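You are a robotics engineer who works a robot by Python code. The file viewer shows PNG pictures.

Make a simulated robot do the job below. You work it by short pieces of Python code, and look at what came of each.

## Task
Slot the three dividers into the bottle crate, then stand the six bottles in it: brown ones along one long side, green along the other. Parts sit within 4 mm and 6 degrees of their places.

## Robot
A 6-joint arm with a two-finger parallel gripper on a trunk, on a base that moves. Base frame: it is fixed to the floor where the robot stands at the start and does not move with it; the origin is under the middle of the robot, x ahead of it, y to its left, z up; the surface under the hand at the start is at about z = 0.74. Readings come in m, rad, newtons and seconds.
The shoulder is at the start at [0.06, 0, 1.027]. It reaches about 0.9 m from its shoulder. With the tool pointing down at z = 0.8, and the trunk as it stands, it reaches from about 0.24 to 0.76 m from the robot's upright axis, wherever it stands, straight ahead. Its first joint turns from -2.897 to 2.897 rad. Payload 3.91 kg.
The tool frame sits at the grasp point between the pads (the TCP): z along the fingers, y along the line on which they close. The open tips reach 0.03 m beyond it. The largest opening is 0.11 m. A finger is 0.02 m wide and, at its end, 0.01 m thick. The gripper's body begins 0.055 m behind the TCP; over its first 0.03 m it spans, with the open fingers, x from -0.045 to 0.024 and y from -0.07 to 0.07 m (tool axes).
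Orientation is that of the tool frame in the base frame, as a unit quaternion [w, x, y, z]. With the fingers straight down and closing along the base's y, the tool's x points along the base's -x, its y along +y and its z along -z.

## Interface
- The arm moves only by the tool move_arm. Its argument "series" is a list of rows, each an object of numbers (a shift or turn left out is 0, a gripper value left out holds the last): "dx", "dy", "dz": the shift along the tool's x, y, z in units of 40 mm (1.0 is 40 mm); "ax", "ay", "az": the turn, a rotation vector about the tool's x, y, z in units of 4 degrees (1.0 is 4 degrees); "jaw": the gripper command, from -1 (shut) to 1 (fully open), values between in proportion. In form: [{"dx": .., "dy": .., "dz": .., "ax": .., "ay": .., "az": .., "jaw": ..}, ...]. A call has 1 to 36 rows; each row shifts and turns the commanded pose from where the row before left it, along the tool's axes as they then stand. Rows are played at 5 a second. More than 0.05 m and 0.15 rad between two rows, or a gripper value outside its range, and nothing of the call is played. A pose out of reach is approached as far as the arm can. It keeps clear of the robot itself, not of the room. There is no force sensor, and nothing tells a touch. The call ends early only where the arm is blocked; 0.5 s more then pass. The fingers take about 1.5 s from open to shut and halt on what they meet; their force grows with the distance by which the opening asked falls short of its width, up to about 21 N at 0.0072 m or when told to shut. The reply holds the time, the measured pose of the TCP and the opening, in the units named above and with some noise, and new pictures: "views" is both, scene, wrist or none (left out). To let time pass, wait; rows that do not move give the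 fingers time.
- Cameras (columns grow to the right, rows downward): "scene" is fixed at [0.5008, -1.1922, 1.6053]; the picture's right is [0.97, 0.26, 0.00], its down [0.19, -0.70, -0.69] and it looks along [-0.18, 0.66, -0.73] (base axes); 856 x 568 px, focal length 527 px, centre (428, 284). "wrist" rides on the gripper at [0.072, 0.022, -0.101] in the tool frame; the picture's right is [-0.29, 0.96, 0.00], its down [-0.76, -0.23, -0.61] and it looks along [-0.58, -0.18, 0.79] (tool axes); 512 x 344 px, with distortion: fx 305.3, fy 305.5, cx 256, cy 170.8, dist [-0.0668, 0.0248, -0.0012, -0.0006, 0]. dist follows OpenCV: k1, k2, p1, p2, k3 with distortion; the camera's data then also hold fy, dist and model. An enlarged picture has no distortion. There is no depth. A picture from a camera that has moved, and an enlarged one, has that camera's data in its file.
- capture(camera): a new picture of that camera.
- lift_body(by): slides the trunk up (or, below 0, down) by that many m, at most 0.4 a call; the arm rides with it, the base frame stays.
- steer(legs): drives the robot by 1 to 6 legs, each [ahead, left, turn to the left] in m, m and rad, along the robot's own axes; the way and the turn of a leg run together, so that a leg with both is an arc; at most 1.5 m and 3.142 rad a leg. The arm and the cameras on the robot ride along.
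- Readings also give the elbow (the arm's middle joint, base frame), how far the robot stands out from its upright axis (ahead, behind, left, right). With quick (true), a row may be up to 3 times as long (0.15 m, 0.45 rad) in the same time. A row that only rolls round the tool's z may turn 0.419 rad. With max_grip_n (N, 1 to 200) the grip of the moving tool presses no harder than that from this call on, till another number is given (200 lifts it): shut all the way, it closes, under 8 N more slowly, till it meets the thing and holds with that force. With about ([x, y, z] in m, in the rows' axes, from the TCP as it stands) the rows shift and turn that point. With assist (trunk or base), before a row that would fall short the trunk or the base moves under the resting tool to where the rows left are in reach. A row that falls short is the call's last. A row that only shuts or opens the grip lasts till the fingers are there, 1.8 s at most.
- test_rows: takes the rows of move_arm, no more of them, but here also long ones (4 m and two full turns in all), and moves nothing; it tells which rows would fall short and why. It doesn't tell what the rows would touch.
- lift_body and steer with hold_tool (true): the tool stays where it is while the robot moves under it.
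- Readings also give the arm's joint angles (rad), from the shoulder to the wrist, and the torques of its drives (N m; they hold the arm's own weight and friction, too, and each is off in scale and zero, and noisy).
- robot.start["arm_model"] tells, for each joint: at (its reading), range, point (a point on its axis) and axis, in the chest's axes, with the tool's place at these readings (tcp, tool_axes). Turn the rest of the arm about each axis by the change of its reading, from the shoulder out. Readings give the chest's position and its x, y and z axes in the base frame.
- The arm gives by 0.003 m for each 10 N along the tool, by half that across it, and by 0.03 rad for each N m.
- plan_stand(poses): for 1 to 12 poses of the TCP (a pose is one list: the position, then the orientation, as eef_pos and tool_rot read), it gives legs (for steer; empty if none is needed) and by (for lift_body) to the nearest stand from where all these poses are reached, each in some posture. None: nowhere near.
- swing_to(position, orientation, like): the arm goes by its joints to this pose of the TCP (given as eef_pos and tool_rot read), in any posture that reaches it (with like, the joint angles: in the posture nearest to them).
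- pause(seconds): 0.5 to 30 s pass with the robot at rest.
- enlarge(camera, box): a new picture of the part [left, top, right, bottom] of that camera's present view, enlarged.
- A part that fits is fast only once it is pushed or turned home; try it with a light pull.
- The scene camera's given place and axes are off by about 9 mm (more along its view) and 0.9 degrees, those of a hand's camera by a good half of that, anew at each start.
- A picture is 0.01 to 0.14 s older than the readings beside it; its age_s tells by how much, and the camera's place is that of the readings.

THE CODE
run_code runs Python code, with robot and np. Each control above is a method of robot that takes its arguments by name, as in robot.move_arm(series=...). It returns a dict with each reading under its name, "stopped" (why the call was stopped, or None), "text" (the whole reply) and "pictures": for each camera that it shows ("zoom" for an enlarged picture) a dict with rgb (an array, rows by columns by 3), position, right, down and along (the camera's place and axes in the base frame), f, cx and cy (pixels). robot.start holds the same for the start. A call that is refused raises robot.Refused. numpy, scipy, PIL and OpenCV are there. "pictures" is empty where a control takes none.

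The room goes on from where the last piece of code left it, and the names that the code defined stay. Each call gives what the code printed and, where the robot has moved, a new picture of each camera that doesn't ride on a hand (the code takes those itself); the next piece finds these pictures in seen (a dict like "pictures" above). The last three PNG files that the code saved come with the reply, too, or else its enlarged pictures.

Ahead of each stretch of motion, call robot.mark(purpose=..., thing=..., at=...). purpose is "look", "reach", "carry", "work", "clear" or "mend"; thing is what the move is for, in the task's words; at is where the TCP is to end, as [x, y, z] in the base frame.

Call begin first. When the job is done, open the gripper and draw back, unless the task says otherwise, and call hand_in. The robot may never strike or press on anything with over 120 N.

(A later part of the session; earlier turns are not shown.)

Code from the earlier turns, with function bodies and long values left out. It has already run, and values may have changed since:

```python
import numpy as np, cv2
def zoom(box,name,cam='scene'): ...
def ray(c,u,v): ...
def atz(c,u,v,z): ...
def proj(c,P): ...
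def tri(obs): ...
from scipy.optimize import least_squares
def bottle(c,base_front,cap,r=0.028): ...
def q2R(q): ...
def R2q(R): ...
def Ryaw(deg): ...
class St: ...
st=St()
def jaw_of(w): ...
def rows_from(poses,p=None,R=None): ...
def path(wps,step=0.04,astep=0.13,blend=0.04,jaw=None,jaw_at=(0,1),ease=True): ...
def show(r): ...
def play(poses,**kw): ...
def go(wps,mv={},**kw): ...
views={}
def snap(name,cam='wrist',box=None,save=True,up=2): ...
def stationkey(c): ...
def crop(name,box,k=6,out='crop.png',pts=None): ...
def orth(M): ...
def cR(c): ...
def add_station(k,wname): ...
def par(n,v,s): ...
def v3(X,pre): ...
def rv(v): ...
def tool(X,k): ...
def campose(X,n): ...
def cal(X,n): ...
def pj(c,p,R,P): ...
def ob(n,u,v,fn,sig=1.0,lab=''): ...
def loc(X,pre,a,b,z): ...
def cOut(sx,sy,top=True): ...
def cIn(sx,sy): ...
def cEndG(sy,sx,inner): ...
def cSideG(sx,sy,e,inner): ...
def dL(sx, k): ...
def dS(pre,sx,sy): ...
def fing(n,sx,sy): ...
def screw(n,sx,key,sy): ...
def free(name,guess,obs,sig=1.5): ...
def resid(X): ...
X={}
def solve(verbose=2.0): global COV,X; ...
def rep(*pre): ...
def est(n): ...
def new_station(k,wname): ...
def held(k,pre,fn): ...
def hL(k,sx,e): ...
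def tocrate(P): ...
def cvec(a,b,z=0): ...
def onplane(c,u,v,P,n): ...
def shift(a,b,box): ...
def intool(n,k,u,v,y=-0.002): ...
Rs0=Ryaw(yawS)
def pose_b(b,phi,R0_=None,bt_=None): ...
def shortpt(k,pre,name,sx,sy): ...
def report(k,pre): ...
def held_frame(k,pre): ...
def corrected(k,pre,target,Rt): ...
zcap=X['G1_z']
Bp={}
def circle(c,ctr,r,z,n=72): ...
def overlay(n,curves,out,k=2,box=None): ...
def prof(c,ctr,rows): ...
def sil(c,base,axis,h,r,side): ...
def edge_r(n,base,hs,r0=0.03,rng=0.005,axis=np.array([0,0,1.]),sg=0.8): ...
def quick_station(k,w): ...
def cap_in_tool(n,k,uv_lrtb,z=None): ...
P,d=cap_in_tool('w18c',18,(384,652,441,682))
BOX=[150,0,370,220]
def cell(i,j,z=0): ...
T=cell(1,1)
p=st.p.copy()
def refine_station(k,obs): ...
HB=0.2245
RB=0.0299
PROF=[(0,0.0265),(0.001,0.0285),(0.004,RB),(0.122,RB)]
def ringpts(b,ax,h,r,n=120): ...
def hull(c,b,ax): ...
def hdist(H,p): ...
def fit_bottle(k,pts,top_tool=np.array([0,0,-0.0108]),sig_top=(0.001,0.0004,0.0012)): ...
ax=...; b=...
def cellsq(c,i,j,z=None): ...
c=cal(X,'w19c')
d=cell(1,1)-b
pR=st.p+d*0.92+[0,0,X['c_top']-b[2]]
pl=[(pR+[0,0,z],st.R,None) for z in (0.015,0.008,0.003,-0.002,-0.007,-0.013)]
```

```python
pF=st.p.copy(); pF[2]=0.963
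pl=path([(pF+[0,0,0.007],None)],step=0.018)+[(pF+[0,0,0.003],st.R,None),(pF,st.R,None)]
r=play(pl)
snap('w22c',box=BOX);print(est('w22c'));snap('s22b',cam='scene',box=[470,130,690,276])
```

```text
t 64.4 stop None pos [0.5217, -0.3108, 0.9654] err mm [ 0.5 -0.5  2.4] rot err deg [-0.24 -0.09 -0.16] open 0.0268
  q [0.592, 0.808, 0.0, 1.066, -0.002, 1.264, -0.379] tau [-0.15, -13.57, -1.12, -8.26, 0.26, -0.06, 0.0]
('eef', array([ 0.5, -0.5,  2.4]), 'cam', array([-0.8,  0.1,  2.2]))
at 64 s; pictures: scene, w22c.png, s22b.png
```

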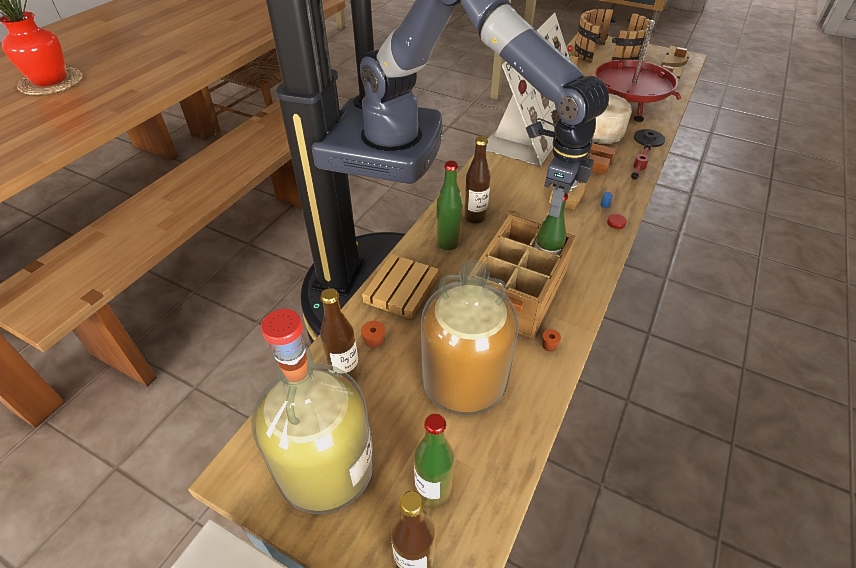

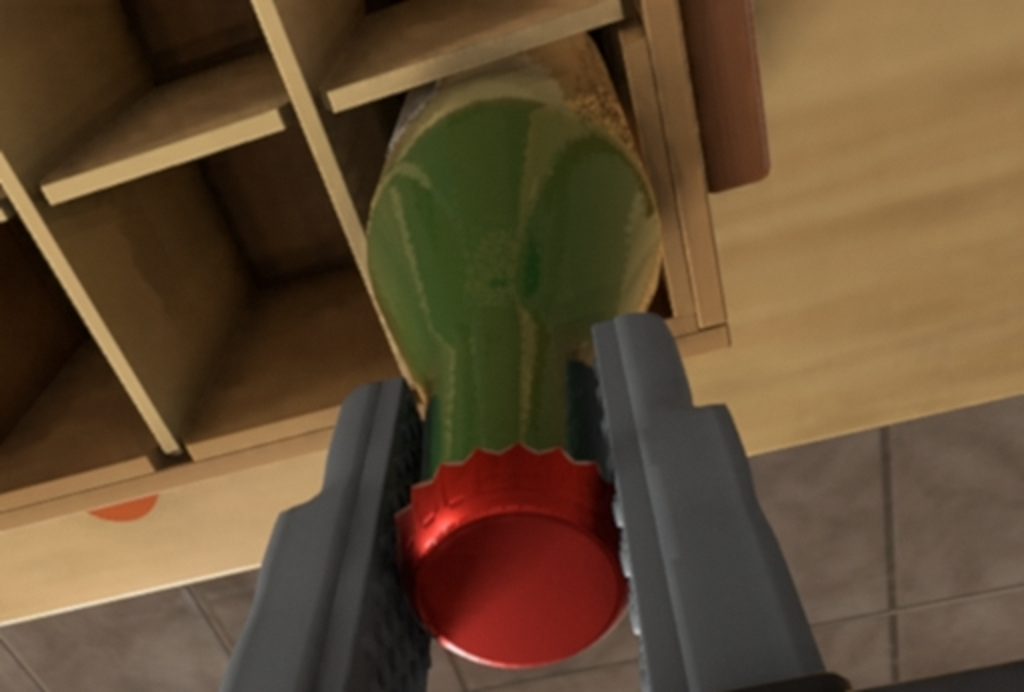

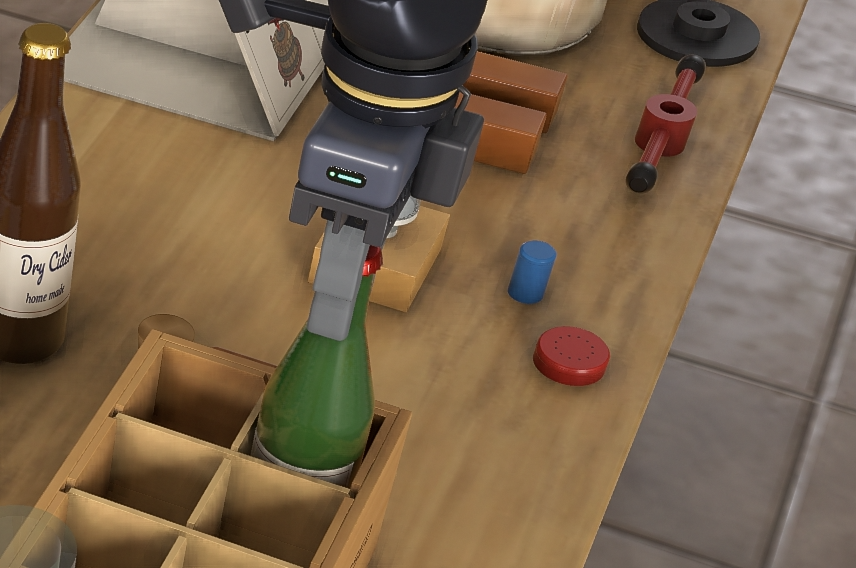

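```python
def release(thing):
    robot.mark(purpose='clear',thing=thing,at=(st.p+[0,0,0.06]).tolist())
    return play([(st.p+[0,0,0.002],st.R,jaw_of(0.034)),(st.p+[0,0,0.002],st.R,jaw_of(0.05))])
def fetch(g,R,thing,via=[],step=0.035,ztr=1.045):
    robot.mark(purpose='reach',thing=thing,at=g.tolist())
    pl=path([(np.r_[st.p[:2],ztr],None)]+via+[(np.r_[g[:2],ztr],R),(g,None)],step=step,blend=0.03)
    return play(pl+[(g,R,None),(g,R,-1.0)])
release('green bottle')
g=Bp['B1']+[0.0008,-0.0002,0]; g[2]=0.955
r=fetch(g,Rs0,'brown bottle')
snap('w23c',box=BOX);print(est('w23c'));snap('s23b',cam='scene',box=[420,100,660,259])
```

```text
t 65.1 stop None pos [0.5212, -0.3108, 0.9644] err mm [-0.  -0.5 -0.6] rot err deg [-0.24 -0.09 -0.16] open 0.0497
  q [0.592, 0.806, 0.0, 1.07, -0.002, 1.26, -0.379] tau [-0.05, -13.63, -1.11, -9.56, 0.07, 0.02, 0.04]
t 70.0 stop None pos [0.3264, -0.135, 0.9556] err mm [-1.   0.2  0.6] rot err deg [-0.34  0.04 -0.16] open 0.0261
  q [0.468, 0.22, 0.0, 2.004, -0.005, 0.916, -0.251] tau [-0.7, -5.14, -1.12, -7.81, 0.32, -0.1, 0.08]
('eef', array([-1. ,  0.2,  0.6]), 'cam', array([-1.6, -1.2,  0.7]))
at 70 s; pictures: scene, w23c.png, s23b.png
```

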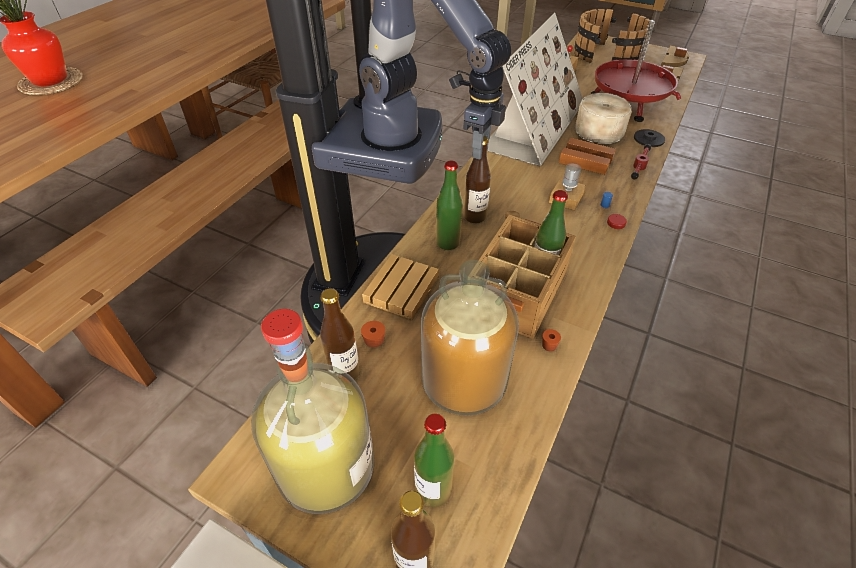

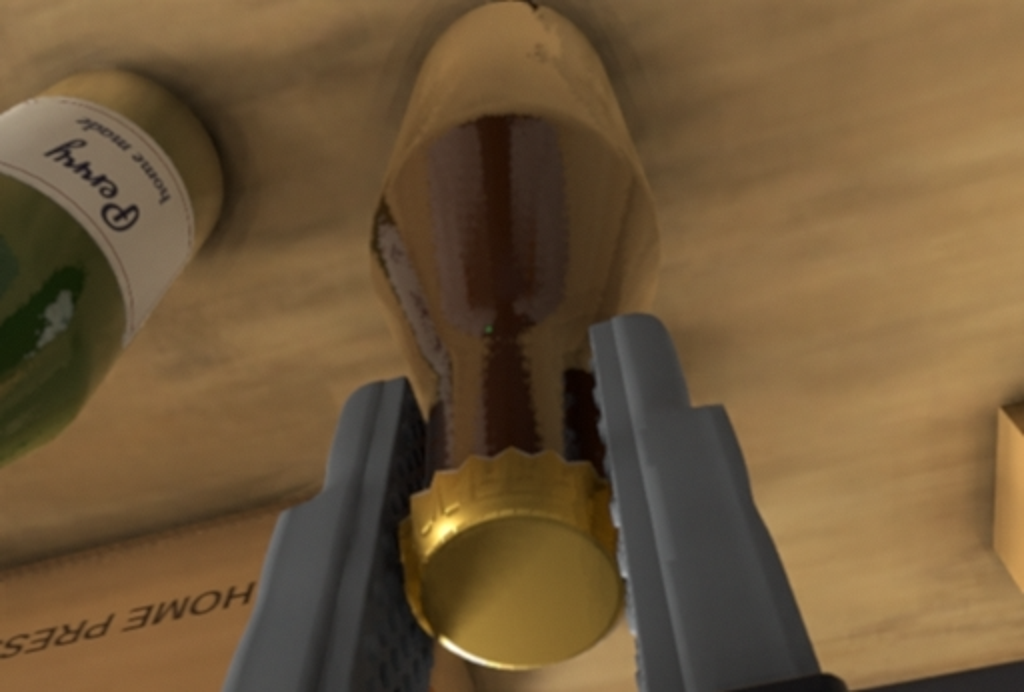

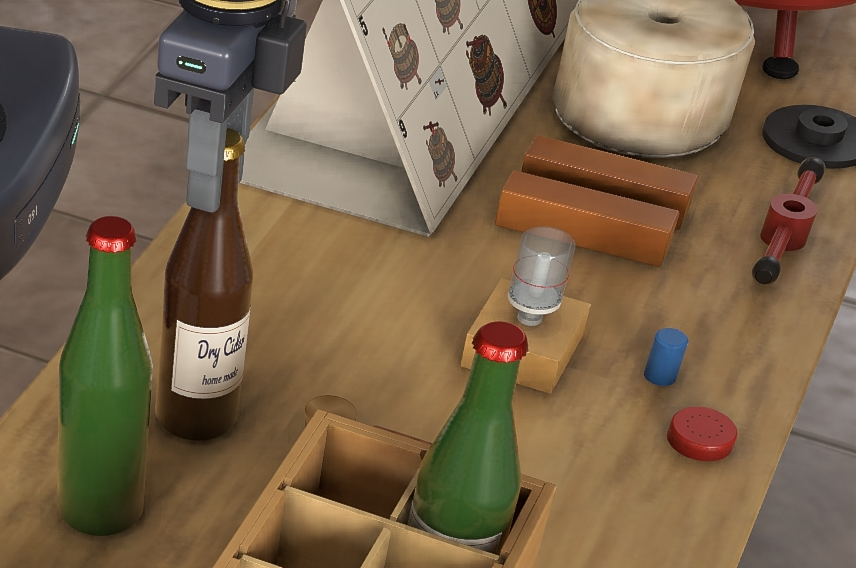

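```python
def carry(T,thing,via=[],R=None,zh=1.088,ztr=1.112,step=0.028,blend=0.045):
    robot.mark(purpose='carry',thing=thing,at=[T[0],T[1],0.965])
    pl=path([(np.r_[st.p[:2],ztr],None)]+via+[(np.r_[T[:2],ztr],R),(np.r_[T[:2],zh],None)],step=step,blend=blend)
    t=robot.test_rows(series=rows_from(pl[:36]))['text']
    assert t.startswith('every row'),t
    return play(pl)
r=carry(cell(-1,1)+[0.0003,0.001,0],'brown bottle')
snap('w24',save=False);print(est('w24'));snap('w24c',box=BOX);snap('s24b',cam='scene',box=[450,130,670,276])
```

```text
t 74.2 stop None pos [0.4554, -0.2969, 1.0864] err mm [ 0.3  0.9 -1.6] rot err deg [-0.24 -0.09 -0.16] open 0.0261
  q [0.644, 0.539, 0.0, 1.126, -0.002, 1.473, -0.431] tau [0.07, -13.18, -1.2, -12.06, 0.11, -0.04, 0.01]
('eef', array([ 0.3,  0.9, -1.6]), 'cam', array([-0.6,  1.1, -1.2]))
at 74 s; pictures: scene, w24c.png, s24b.png
```

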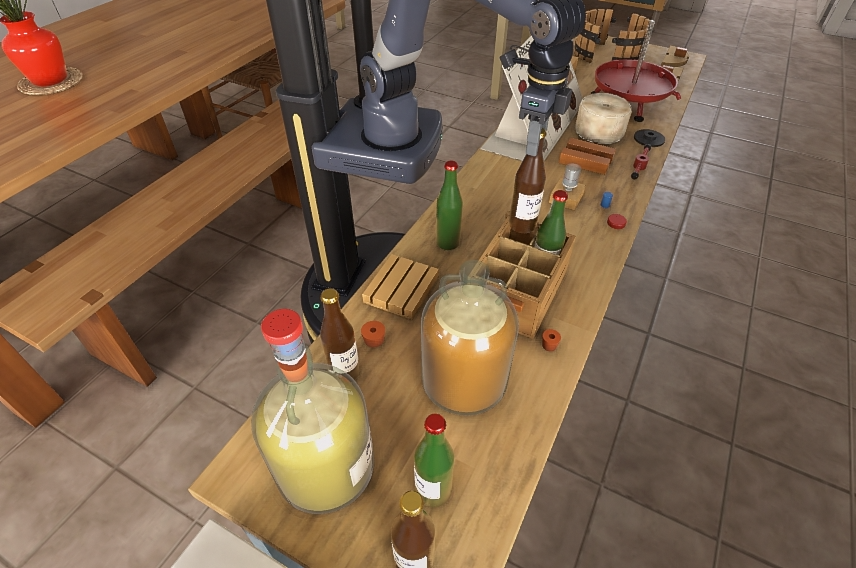

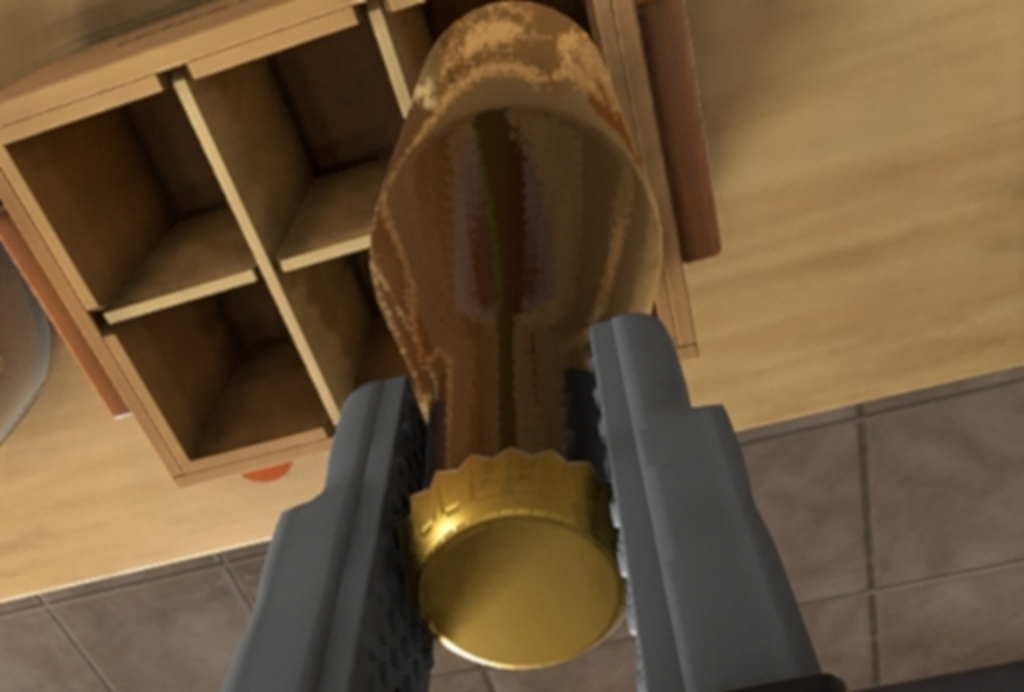

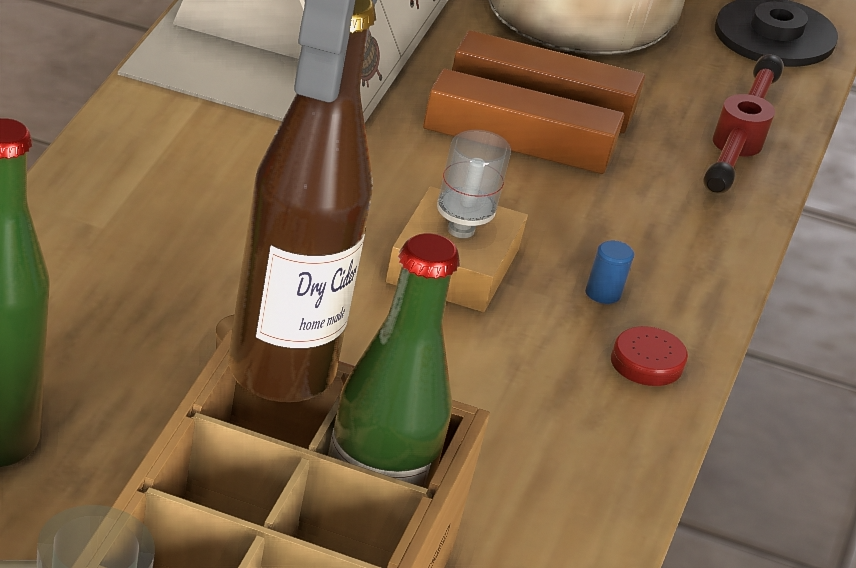

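```python
HB=0.2262
quick_station(24,'w24')
refine_station(24,[('w24c',699,355,cOut(1,1)),('w24c',179,487,cOut(1,-1)),('w24c',190,460,cIn(1,-1)),('w24c',6,145,cIn(-1,-1)),('w24c',157,75,cSideG(-1,-1,-1,0)),('w24c',186,65,cSideG(-1,-1,1,0)),('w24c',193,80,cSideG(-1,-1,1,1)),('w24c',162,90,cSideG(-1,-1,-1,1)),('w24c',359,24,cSideG(-1,1,-1,1)),('w24c',103,336,cEndG(-1,1,0))])
b,ax=fit_bottle(24,{'w24c':[(509,1),(462,15),(436,42),(556,10),(590,40),(370,245),(662,245),(620,105)],'s24b':[(285,402),(250,393),(232,368),(318,395),(336,375),(238,300),(252,200),(372,195),(363,240),(346,330)]})
c=cal(X,'w24c');overlay('w24c',[hull(c,b,ax),cellsq(c,-1,1),cellsq(c,-1,0),cellsq(c,-1,-1)],'ov1.png',k=3,box=(0,0,380,200))
c=cal(X,'s24b');overlay('s24b',[hull(c,b,ax),cellsq(c,-1,1),cellsq(c,-1,0)],'ov2.png',k=3,box=(150,170,420,500))
```

```text
station 24 [-0.3 -0.2  0.9 -0.7  0.1  0.1] res [-0.5  0.4  0.2  0.6  0.3  0.3 -1.3  0.1 -0.9 -0.3  0.6 -0.8  0.8 -0.2  0.4  0.2 -0.5 -0.3  0.4  0.5]
res [ 0.4  1.3  0.6  0.5 -0.3  0.5  0.1  0.1  0.3  1.  -2.1 -0.2 -0.3 -1.1 -0.5  0.3  0.1  0.8]
top off [-1.6 -0.   1.1] foot (crate mm) [-32.1  69.3  18.3] lean deg [-0.18  0.19]
at 74 s; pictures: ov1.png, ov2.png
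```

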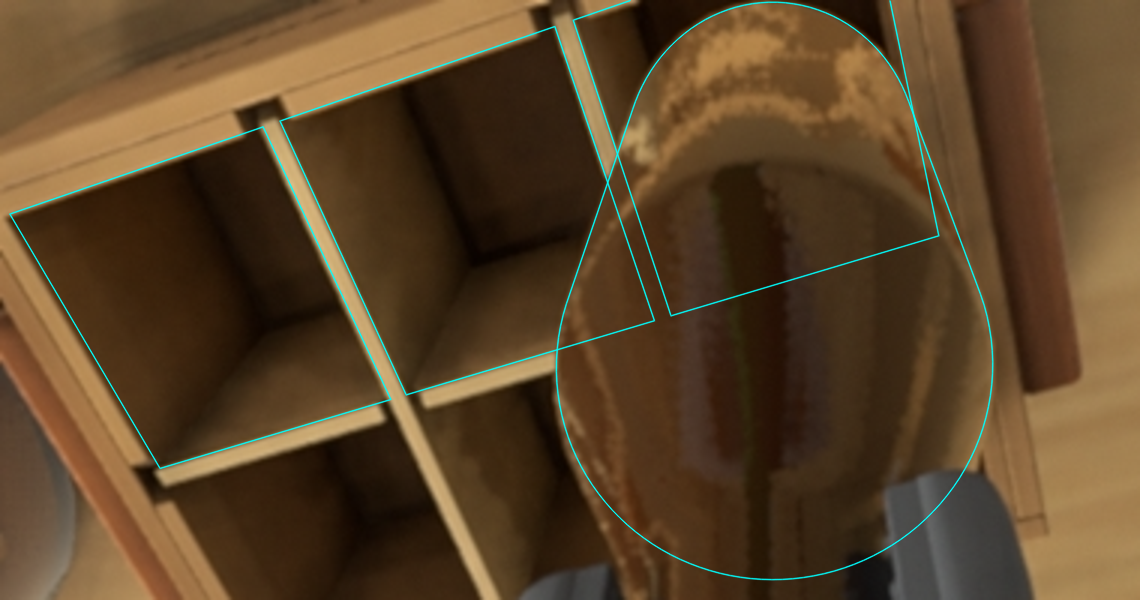

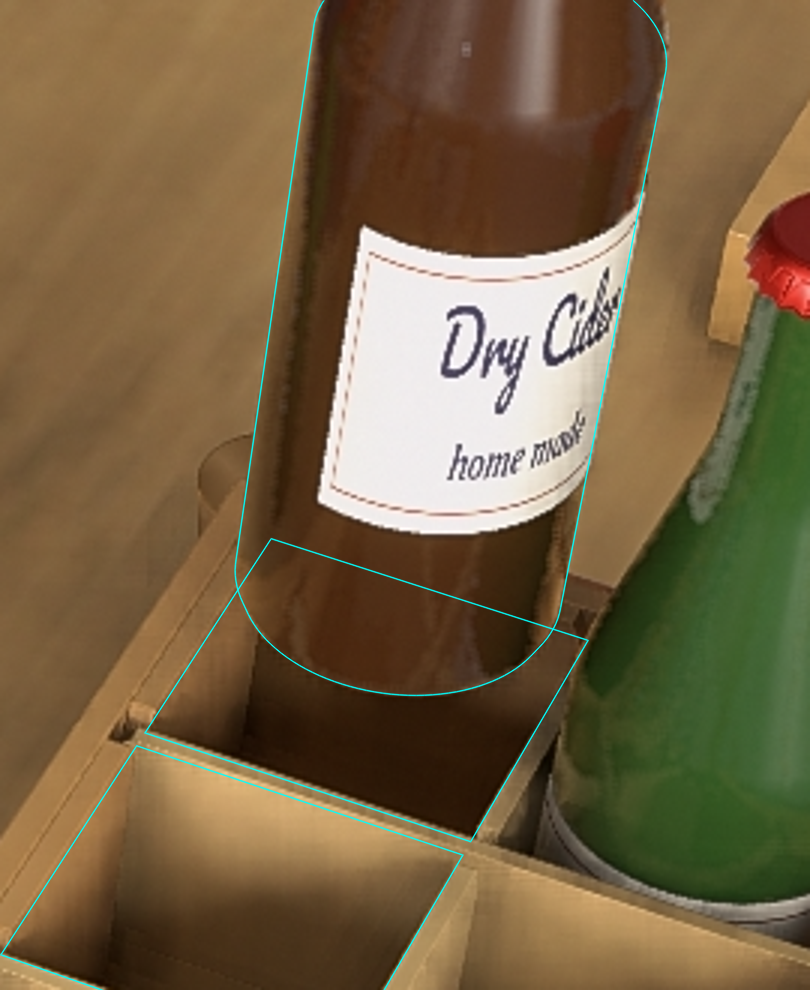

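```python
def insert(i,j,b,ref,k,zF=0.965,gain=0.9):
    d=cell(i,j)-b; d[2]=0
    pR=st.p+d*gain+[0,0,X['c_top']-b[2]]
    h=b[2]-X['c_top']
    zs=[z for z in (0.04,0.03,0.022,0.014,0.008,0.003,-0.002,-0.007,-0.013) if z<h-0.002]
    r=play([(pR+[0,0,z],st.R,None) for z in zs])
    c=snap(f'w{k}c',box=BOX,save=False); e=est(f'w{k}c'); ez=(e[1][2]+e[3][2])/2
    sh=shift(views[ref]['rgb'],c['rgb'],(205,215,310,340)); print('mouth',e,sh)
    if r['stopped'] or ez>1.5 or np.abs(sh[0]).max()>1.5:
        print('CAUGHT?'); snap(f'w{k}c',box=BOX); return False
    pF=st.p.copy(); pF[2]=zF
    r=play(path([(pF+[0,0,0.007],None)],step=0.018)+[(pF+[0,0,0.003],st.R,None),(pF,st.R,None)])
    c=snap(f'w{k}e',box=BOX); print('floor',est(f'w{k}e'),shift(views[ref]['rgb'],c['rgb'],(205,215,310,340)))
    return True
insert(-1,1,b,'w24c',25)
snap('s25b',cam='scene',box=[450,160,670,306])
```

```text
t 75.9 stop None pos [0.4538, -0.2988, 1.0572] err mm [ 0.5 -0.3  0.5] rot err deg [-0.23  0.02 -0.16] open 0.0261
  q [0.648, 0.559, 0.0, 1.192, -0.002, 1.389, -0.435] tau [-0.36, -13.17, -1.21, -12.5, 0.1, -0.07, 0.07]
mouth ('eef', array([ 0.5, -0.3,  0.5]), 'cam', array([-0.4, -1. , -0.8])) (array([ 0.04, -0.01], dtype=float32), 0.997)
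t 78.0 stop None pos [0.4536, -0.2982, 0.9669] err mm [0.3 0.3 1.9] rot err deg [-0.1   0.13 -0.16] open 0.0261
  q [0.648, 0.653, 0.0, 1.332, -0.003, 1.157, -0.435] tau [-0.65, -12.55, -1.2, -8.86, 0.26, -0.15, 0.07]
floor ('eef', array([0.3, 0.3, 1.9]), 'cam', array([-1. , -0.4,  2.1])) (array([-0.13, -0.17], dtype=float32), 0.958)
at 78 s; pictures: scene, w25e.png, s25b.png
```

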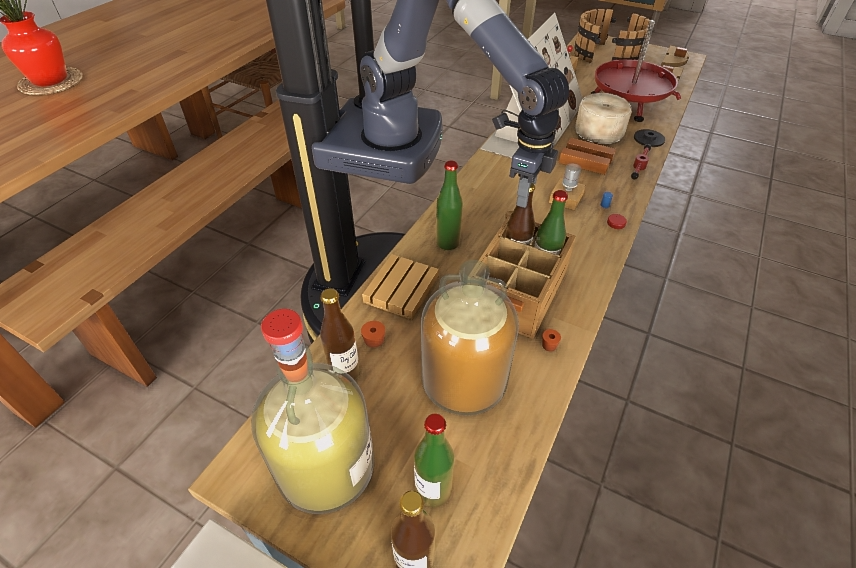

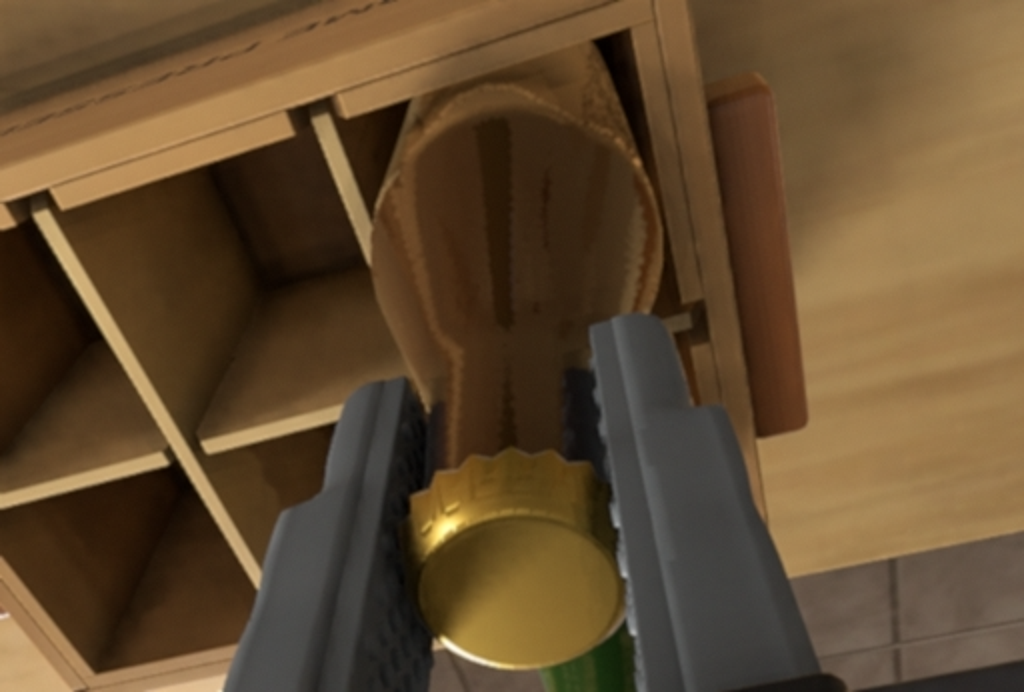

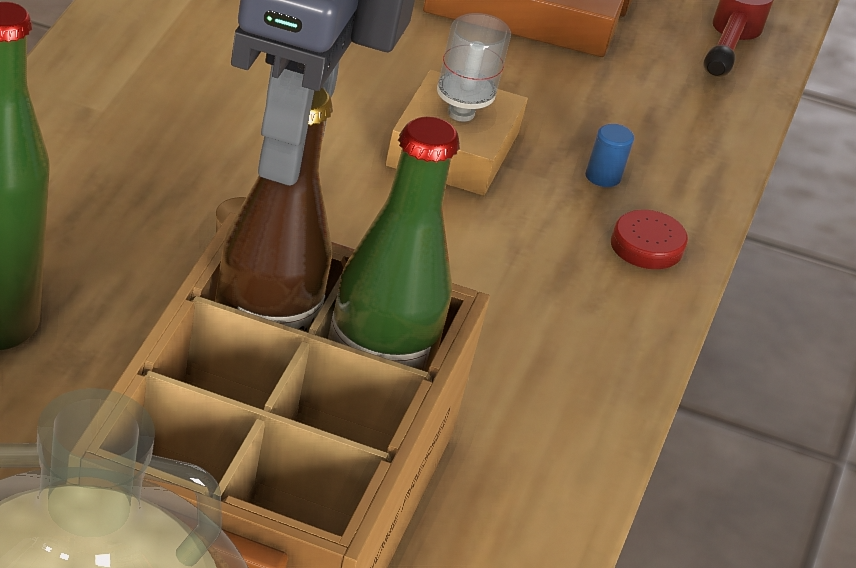

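```python
release('brown bottle')
g=v3(X,'G1_')+[0.0012,0.0002,0]; g[2]=0.955
r=fetch(g,Rs0,'green bottle')
snap('w26c',box=BOX);print(est('w26c'))
assert 0.024<r['opening']<0.030 and not r['stopped']
r=carry(cell(1,0)+[0.0,0.0005,0],'green bottle',via=[(loc(X,'c_',-0.11,-0.012,1.112),None),(loc(X,'c_',-0.02,-0.012,1.112),None)])
snap('w27',save=False);print(est('w27'));snap('w27c',box=BOX);snap('s27b',cam='scene',box=[460,150,680,296])
```

```text
t 78.7 stop None pos [0.4522, -0.2986, 0.9677] err mm [-1.1 -0.1  0.7] rot err deg [-0.22  0.14 -0.16] open 0.05
  q [0.648, 0.649, 0.0, 1.335, -0.003, 1.157, -0.435] tau [0.11, -11.43, -1.13, -9.02, 0.13, 0.02, 0.01]
t 82.7 stop None pos [0.2835, -0.2535, 0.9554] err mm [-1.3 -1.3  0.4] rot err deg [-0.1   0.13 -0.16] open 0.0262
  q [0.846, 0.311, 0.0, 1.887, -0.003, 0.944, -0.632] tau [-0.17, -5.67, -1.14, -6.45, 0.1, -0.21, 0.05]
('eef', array([-1.3, -1.3,  0.4]), 'cam', array([-2.9, -0.6,  2.2]))
t 87.6 stop None pos [0.5069, -0.3785, 1.0878] err mm [-0.1  0.7 -0.2] rot err deg [-0.1   0.13 -0.16] open 0.0262
  q [0.702, 0.827, 0.0, 0.661, -0.003, 1.655, -0.49] tau [0.11, -16.43, -1.1, -12.94, 0.13, 0.03, 0.02]
('eef', array([-0.1,  0.7, -0.2]), 'cam', array([-1.8,  0.7, -0.2]))
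at 88 s; pictures: scene, w26c.png, w27c.png, s27b.png
```

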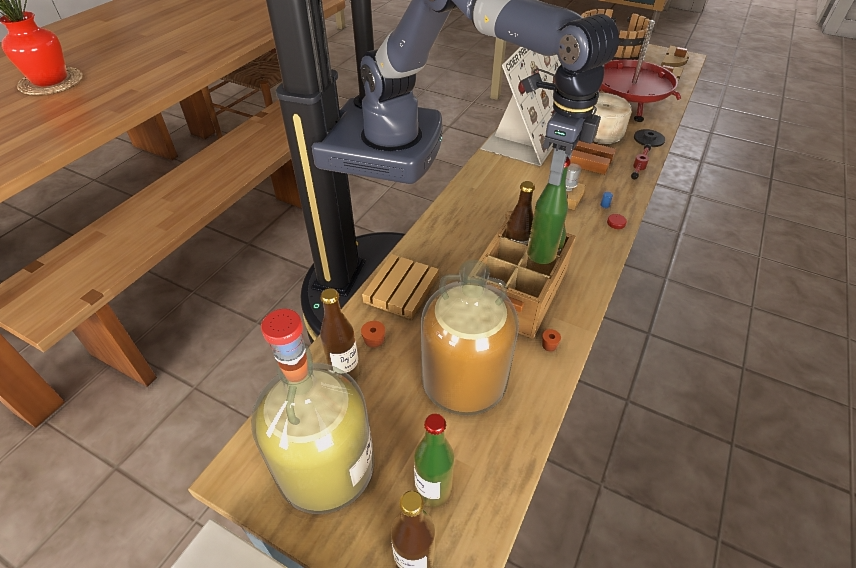

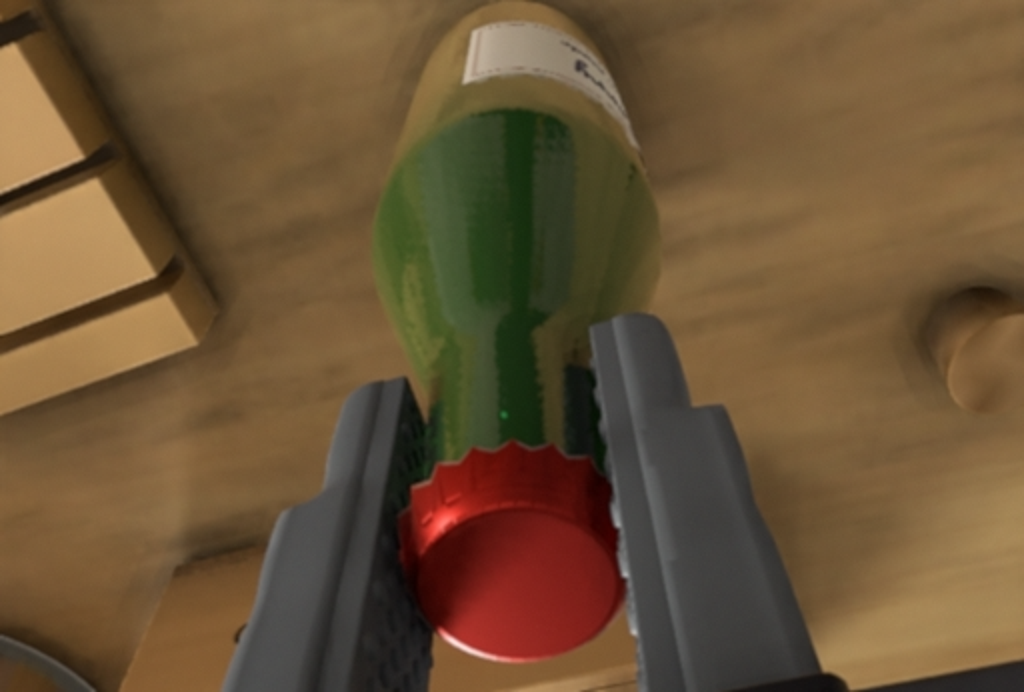

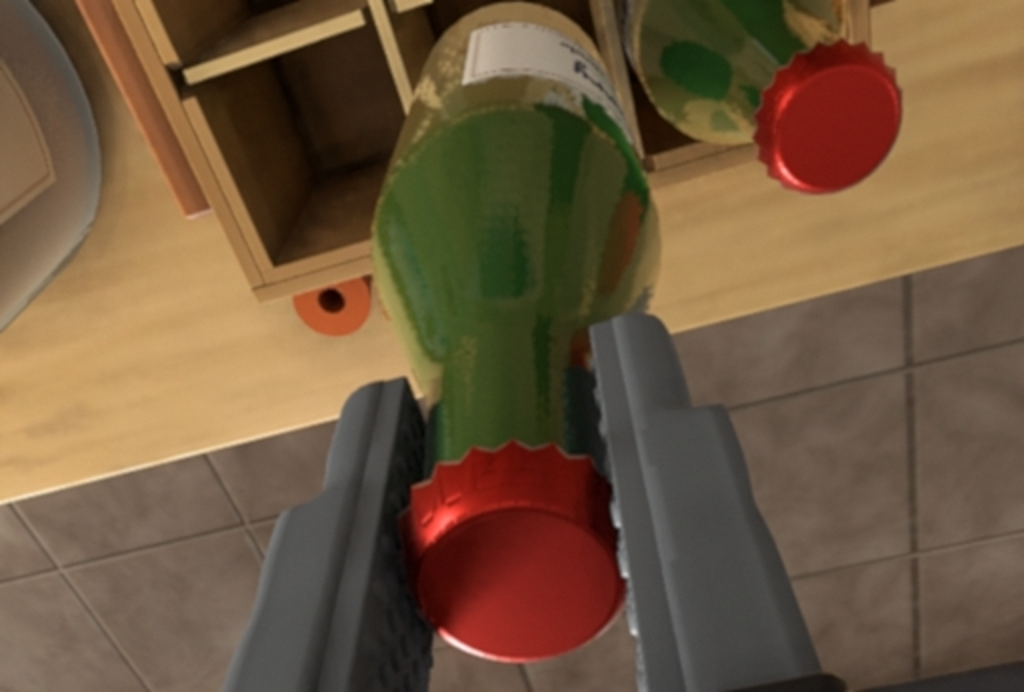

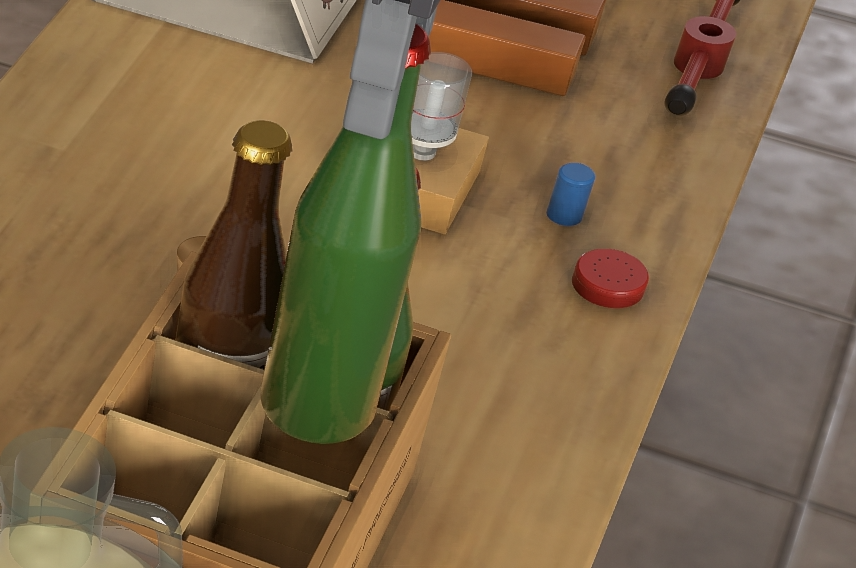

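```python
quick_station(27,'w27')
refine_station(27,[('w27c',259,302,cOut(1,-1)),('w27c',274,266,cIn(1,-1)),('w27c',181,101,cEndG(-1,1,0)),('w27c',165,68,cEndG(-1,-1,0)),('w27c',196,96,cEndG(-1,1,1)),('w27c',655,169,cSideG(1,1,1,0)),('w27c',653,155,cSideG(1,1,1,1))])
b,ax=fit_bottle(27,{'w27c':[(513,2),(465,15),(438,42),(560,11),(594,42),(373,245),(661,245),(408,115)],'s27b':[(318,443),(283,433),(262,402),(352,438),(373,420),(272,340),(284,280),(415,255),(402,305),(385,372)]})
c=cal(X,'w27c');overlay('w27c',[hull(c,b,ax),cellsq(c,1,1),cellsq(c,1,0),cellsq(c,1,-1)],'ov1.png',k=3,box=(40,0,420,200))
c=cal(X,'s27b');overlay('s27b',[hull(c,b,ax),cellsq(c,1,-1),cellsq(c,1,0)],'ov2.png',k=3,box=(190,200,460,520))
```

```text
station 27 [ 0.1 -0.6  0.8 -0.6 -0.2 -0.1] res [-0.2  0.9 -0.2  0.7  0.5  0.1 -0.2 -1.9 -0.3  0.3  0.2  0.1 -0.2 -0.1]
res [-0.2  0.9  0.4  0.7  0.4  0.  -0.2  0.5 -0.   1.3 -0.9 -0.2  0.1 -1.4 -2.   0.5 -0.1 -0.6]
top off [-1.7 -0.   3.1] foot (crate mm) [35.   0.4 17.4] lean deg [-0.08  0.01]
at 88 s; pictures: ov1.png, ov2.png
```

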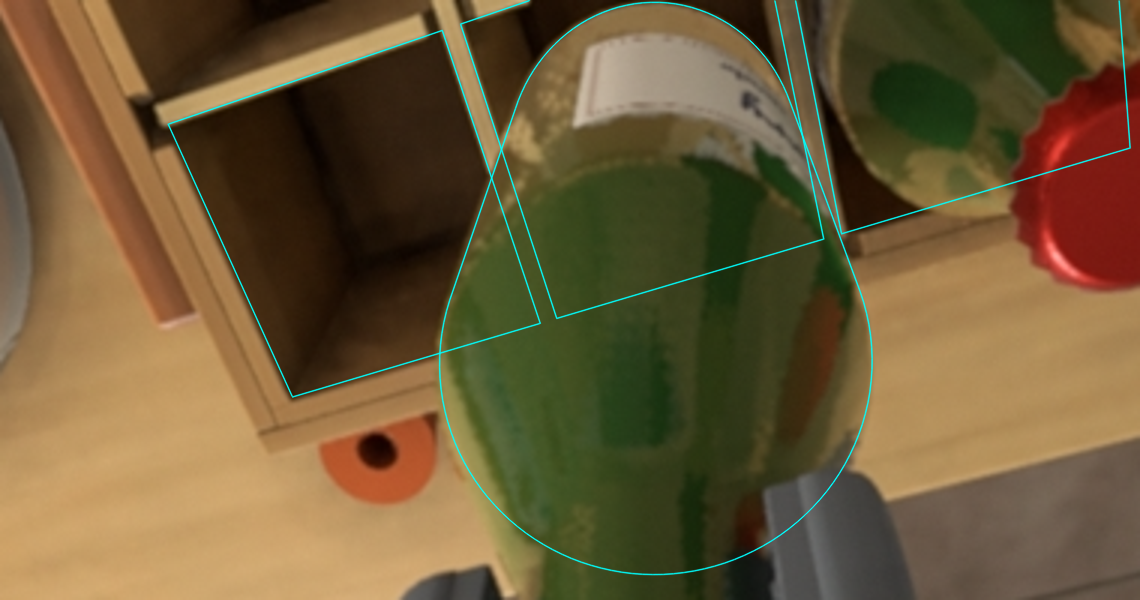

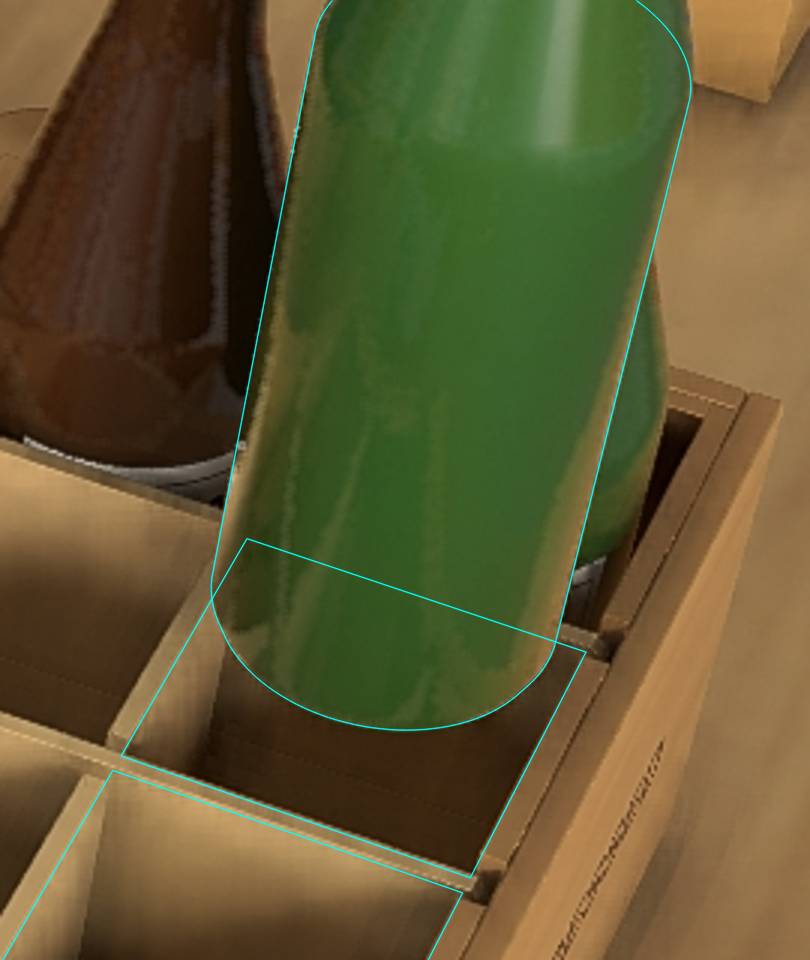

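```python
insert(1,0,b,'w27c',28,zF=0.9655)
snap('s28b',cam='scene',box=[450,160,670,306])
c=snap('s28n',cam='scene',box=[260,275,402,385])
for yaw in (-12,-40):
    for z in (0.955,1.05,1.112):
        print(yaw,z,robot.test_rows(series=rows_from([(np.r_[Bp['B2'][:2],z],Ryaw(yaw),None)]))['text'])
```

```text
t 89.0 stop None pos [0.5063, -0.381, 1.0572] err mm [ 0.3 -1.6 -0.4] rot err deg [-0.09  0.24 -0.16] open 0.0262
  q [0.705, 0.833, 0.0, 0.742, -0.003, 1.567, -0.492] tau [0.11, -16.63, -1.14, -13.04, 0.1, 0.03, 0.02]
mouth ('eef', array([ 0.3, -1.6, -0.4]), 'cam', array([-1.1, -1.7, -0.3])) (array([ 0.02, -0.01], dtype=float32), 0.997)
t 91.1 stop None pos [0.5066, -0.3787, 0.968] err mm [0.6 0.7 2.5] rot err deg [-0.11  0.01 -0.16] open 0.0262
  q [0.705, 0.89, 0.0, 0.911, -0.002, 1.337, -0.492] tau [-0.29, -15.68, -1.11, -11.23, 0.03, 0.12, 0.06]
floor ('eef', array([0.6, 0.7, 2.5]), 'cam', array([-0.6,  0.3,  1.7])) (array([ 0.15, -0.04], dtype=float32), 0.986)
-12 0.955 every row is in reach
-12 1.05 would fall short: row 1 (row 1: joint 3 at its end (1 is at the shoulder); short by 0.043 m and 0.0 rad; the last pose is in reach with the trunk moved by 0.1 m; with assist the robot looks for a place from which the rows are in reach)
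-12 1.112 would fall short: row 1 (row 1: joint 3 at its end (1 is at the shoulder); short by 0.081 m and 0.0 rad; no clear posture reaches the last pose from here; it does with the base 0.0 m ahead and -0.2 to the left; it does with the tool turned by [-0.506, 0.105, 0.0] rad about the base axes; with assist the robot looks for a place from which the rows are in reach)
-40 0.955 every row is in reach
-40 1.05 would fall short: row 1 (row 1: joint 3 at its end (1 is at the shoulder); short by 0.043 m and 0.052 rad; the last pose is in reach with the trunk moved by 0.1 m; with assist the robot looks for a place from which the rows are in reach)
-40 1.112 would fall short: row 1 (row 1: joint 3 at its end (1 is at the shoulder); short by 0.081 m and 0.087 rad; no clear posture reaches the last pose from here; it does with the base 0.0 m ahead and -0.2 to the left; it does with the tool turned by [-0.524, -0.052, 0.0] rad about the base axes; with assist the robot looks for a place from which the rows are in reach)
at 91 s; pictures: scene, w28e.png, s28b.png, s28n.png
```

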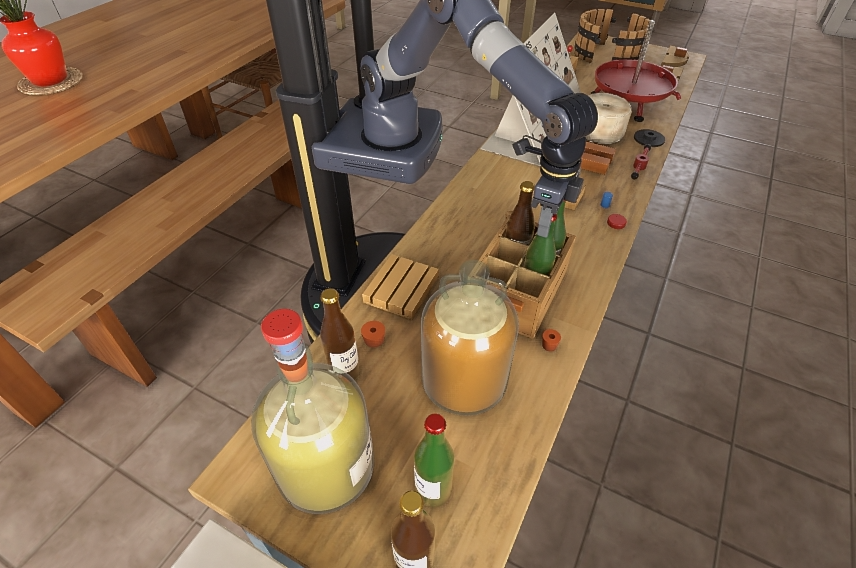

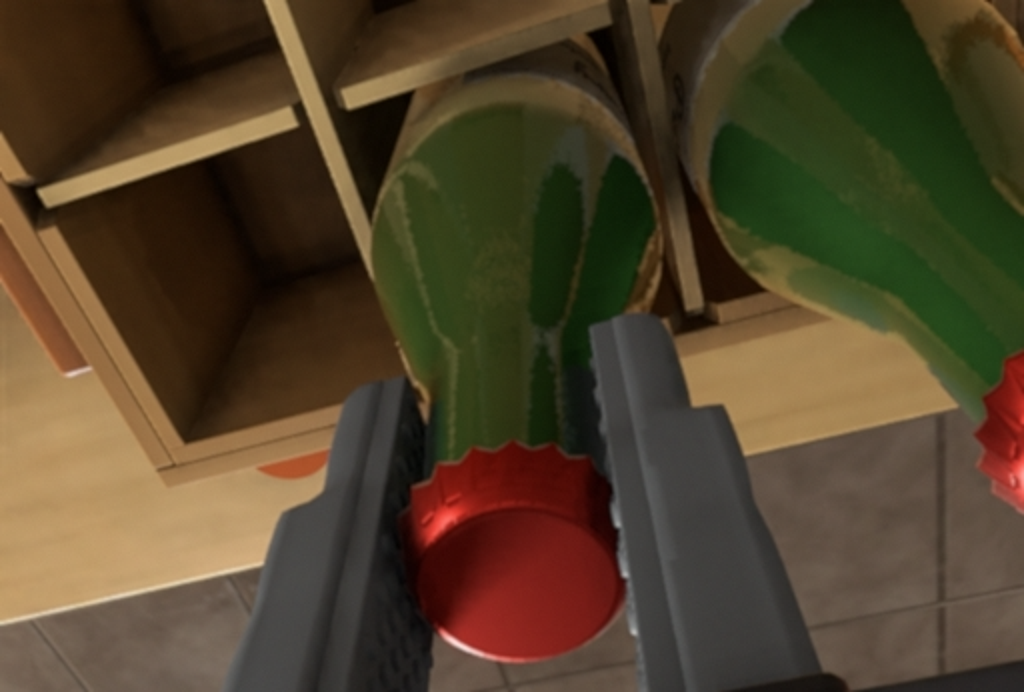

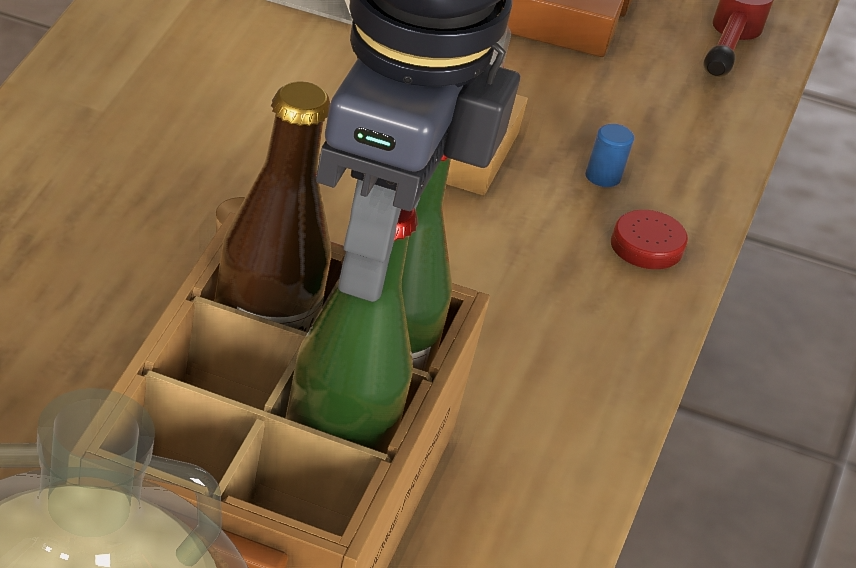

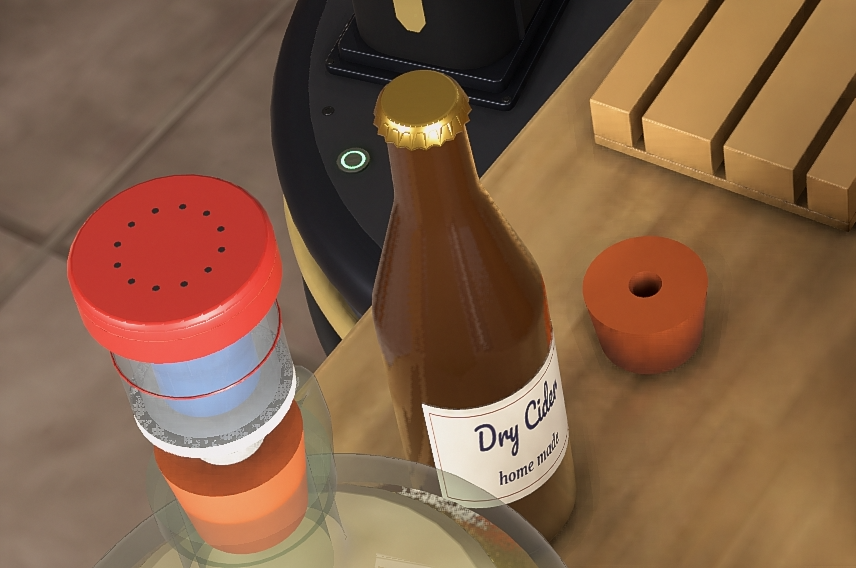

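```python
cS=cal(X,'S')
def jar(c,front,l,r_,top):
    a=atz(c,*l,0.83);b_=atz(c,*r_,0.83); rad=np.linalg.norm(a-b_)/2
    p=atz(c,*front,0.745); d=p[:2]-c['position'][:2]; d/=np.linalg.norm(d); ctr=p[:2]+d*(rad-0.005)
    o,dd=ray(c,*top); t=np.dot(ctr-o[:2],dd[:2])/np.dot(dd[:2],dd[:2]); return rad,(a+b_)/2,ctr,o+dd*t
print('jar1',jar(cS,(462,414),(421,350),(515,357),(474,271)))
print('jar2',jar(cS,(326,514),(258,445),(371,428),(282,325)))
print('chest',[atz(cS,*p,0.85) for p in [(413,166),(442,120),(314,147)]])
print('edge',[atz(cS,*p,0.742) for p in [(190,491),(437,198),(505,567),(640,210)]])
Bp['B2']=atz(cal(X,'s28n'),421,97,zcap);print(Bp)
poses=[list(np.r_[Bp[k][:2],z])+R2q(Rs0) for k in('G3','B3','B2') for z in (0.955,1.06)]+[list(cell(1,-1,1.112))+R2q(Rs0),list(cell(-1,0,1.112))+R2q(Rs0),[0.56,-0.62,1.1]+R2q(Rs0)]
print(robot.plan_stand(poses=[[float(v) for v in p] for p in poses])['text'])
print(st.last['text'])
snap('s28t',cam='scene',box=[130,400,383,568])
```

```text
jar1 (np.float64(0.08493773670705602), array([ 0.4133, -0.6332,  0.83  ]), array([ 0.4132, -0.6276]), array([ 0.4095, -0.6281,  1.0347]))
jar2 (np.float64(0.08895065335551645), array([ 0.2147, -0.8577,  0.83  ]), array([ 0.1992, -0.877 ]), array([ 0.2193, -0.8609,  1.1151]))
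chest [array([ 0.1561, -0.1182,  0.85  ]), array([0.1694, 0.1228, 0.85  ]), array([-0.1194, -0.1058,  0.85  ])]
edge [array([ 0.0251, -0.9643,  0.742 ]), array([ 0.2133, -0.0906,  0.742 ]), array([ 0.5437, -0.9379,  0.742 ]), array([0.739 , 0.0059, 0.742 ])]
{'G1': array([ 0.2834, -0.2523,  0.9655]), 'B1': array([ 0.3266, -0.135 ,  0.9655]), 'G2': array([ 0.524 , -0.1931,  0.9655]), 'B2': array([ 0.1816, -0.6759,  0.9655]), 'G3': array([ 0.4091, -0.8535,  0.9655]), 'B3': array([ 0.4097, -0.9644,  0.9655])}
legs: [[0.15, -0.45, 0.0]]
by: 0.1
time: 91.1
eef_pos: [0.5066, -0.3787, 0.968]
tool_rot: [0.0, 0.107, 0.994, -0.001]
opening: 0.0262
joint angles: [0.705, 0.89, 0.0, 0.911, -0.002, 1.337, -0.492]
joint torques: [-0.29, -15.68, -1.11, -11.23, 0.03, 0.12, 0.06]
elbow: [0.2599, -0.1734, 1.2762]
joints allow a turn about the tool's z of: [3.491, -2.443]
trunk travel left (down, up): [-0.467, 0.123]
robot x, y, heading: [0.0024, -0.0042, -0.002]
stands out: [0.561, 0.296, 0.296, 0.439]
chest position: [0.0019, -0.0011, 1.0268]
chest axes: [[1.0, 0.0, -0.0009], [0.0, 1.0, 0.0006], [0.0009, -0.0006, 1.0]]
at 91 s; pictures: scene, s28t.png
```

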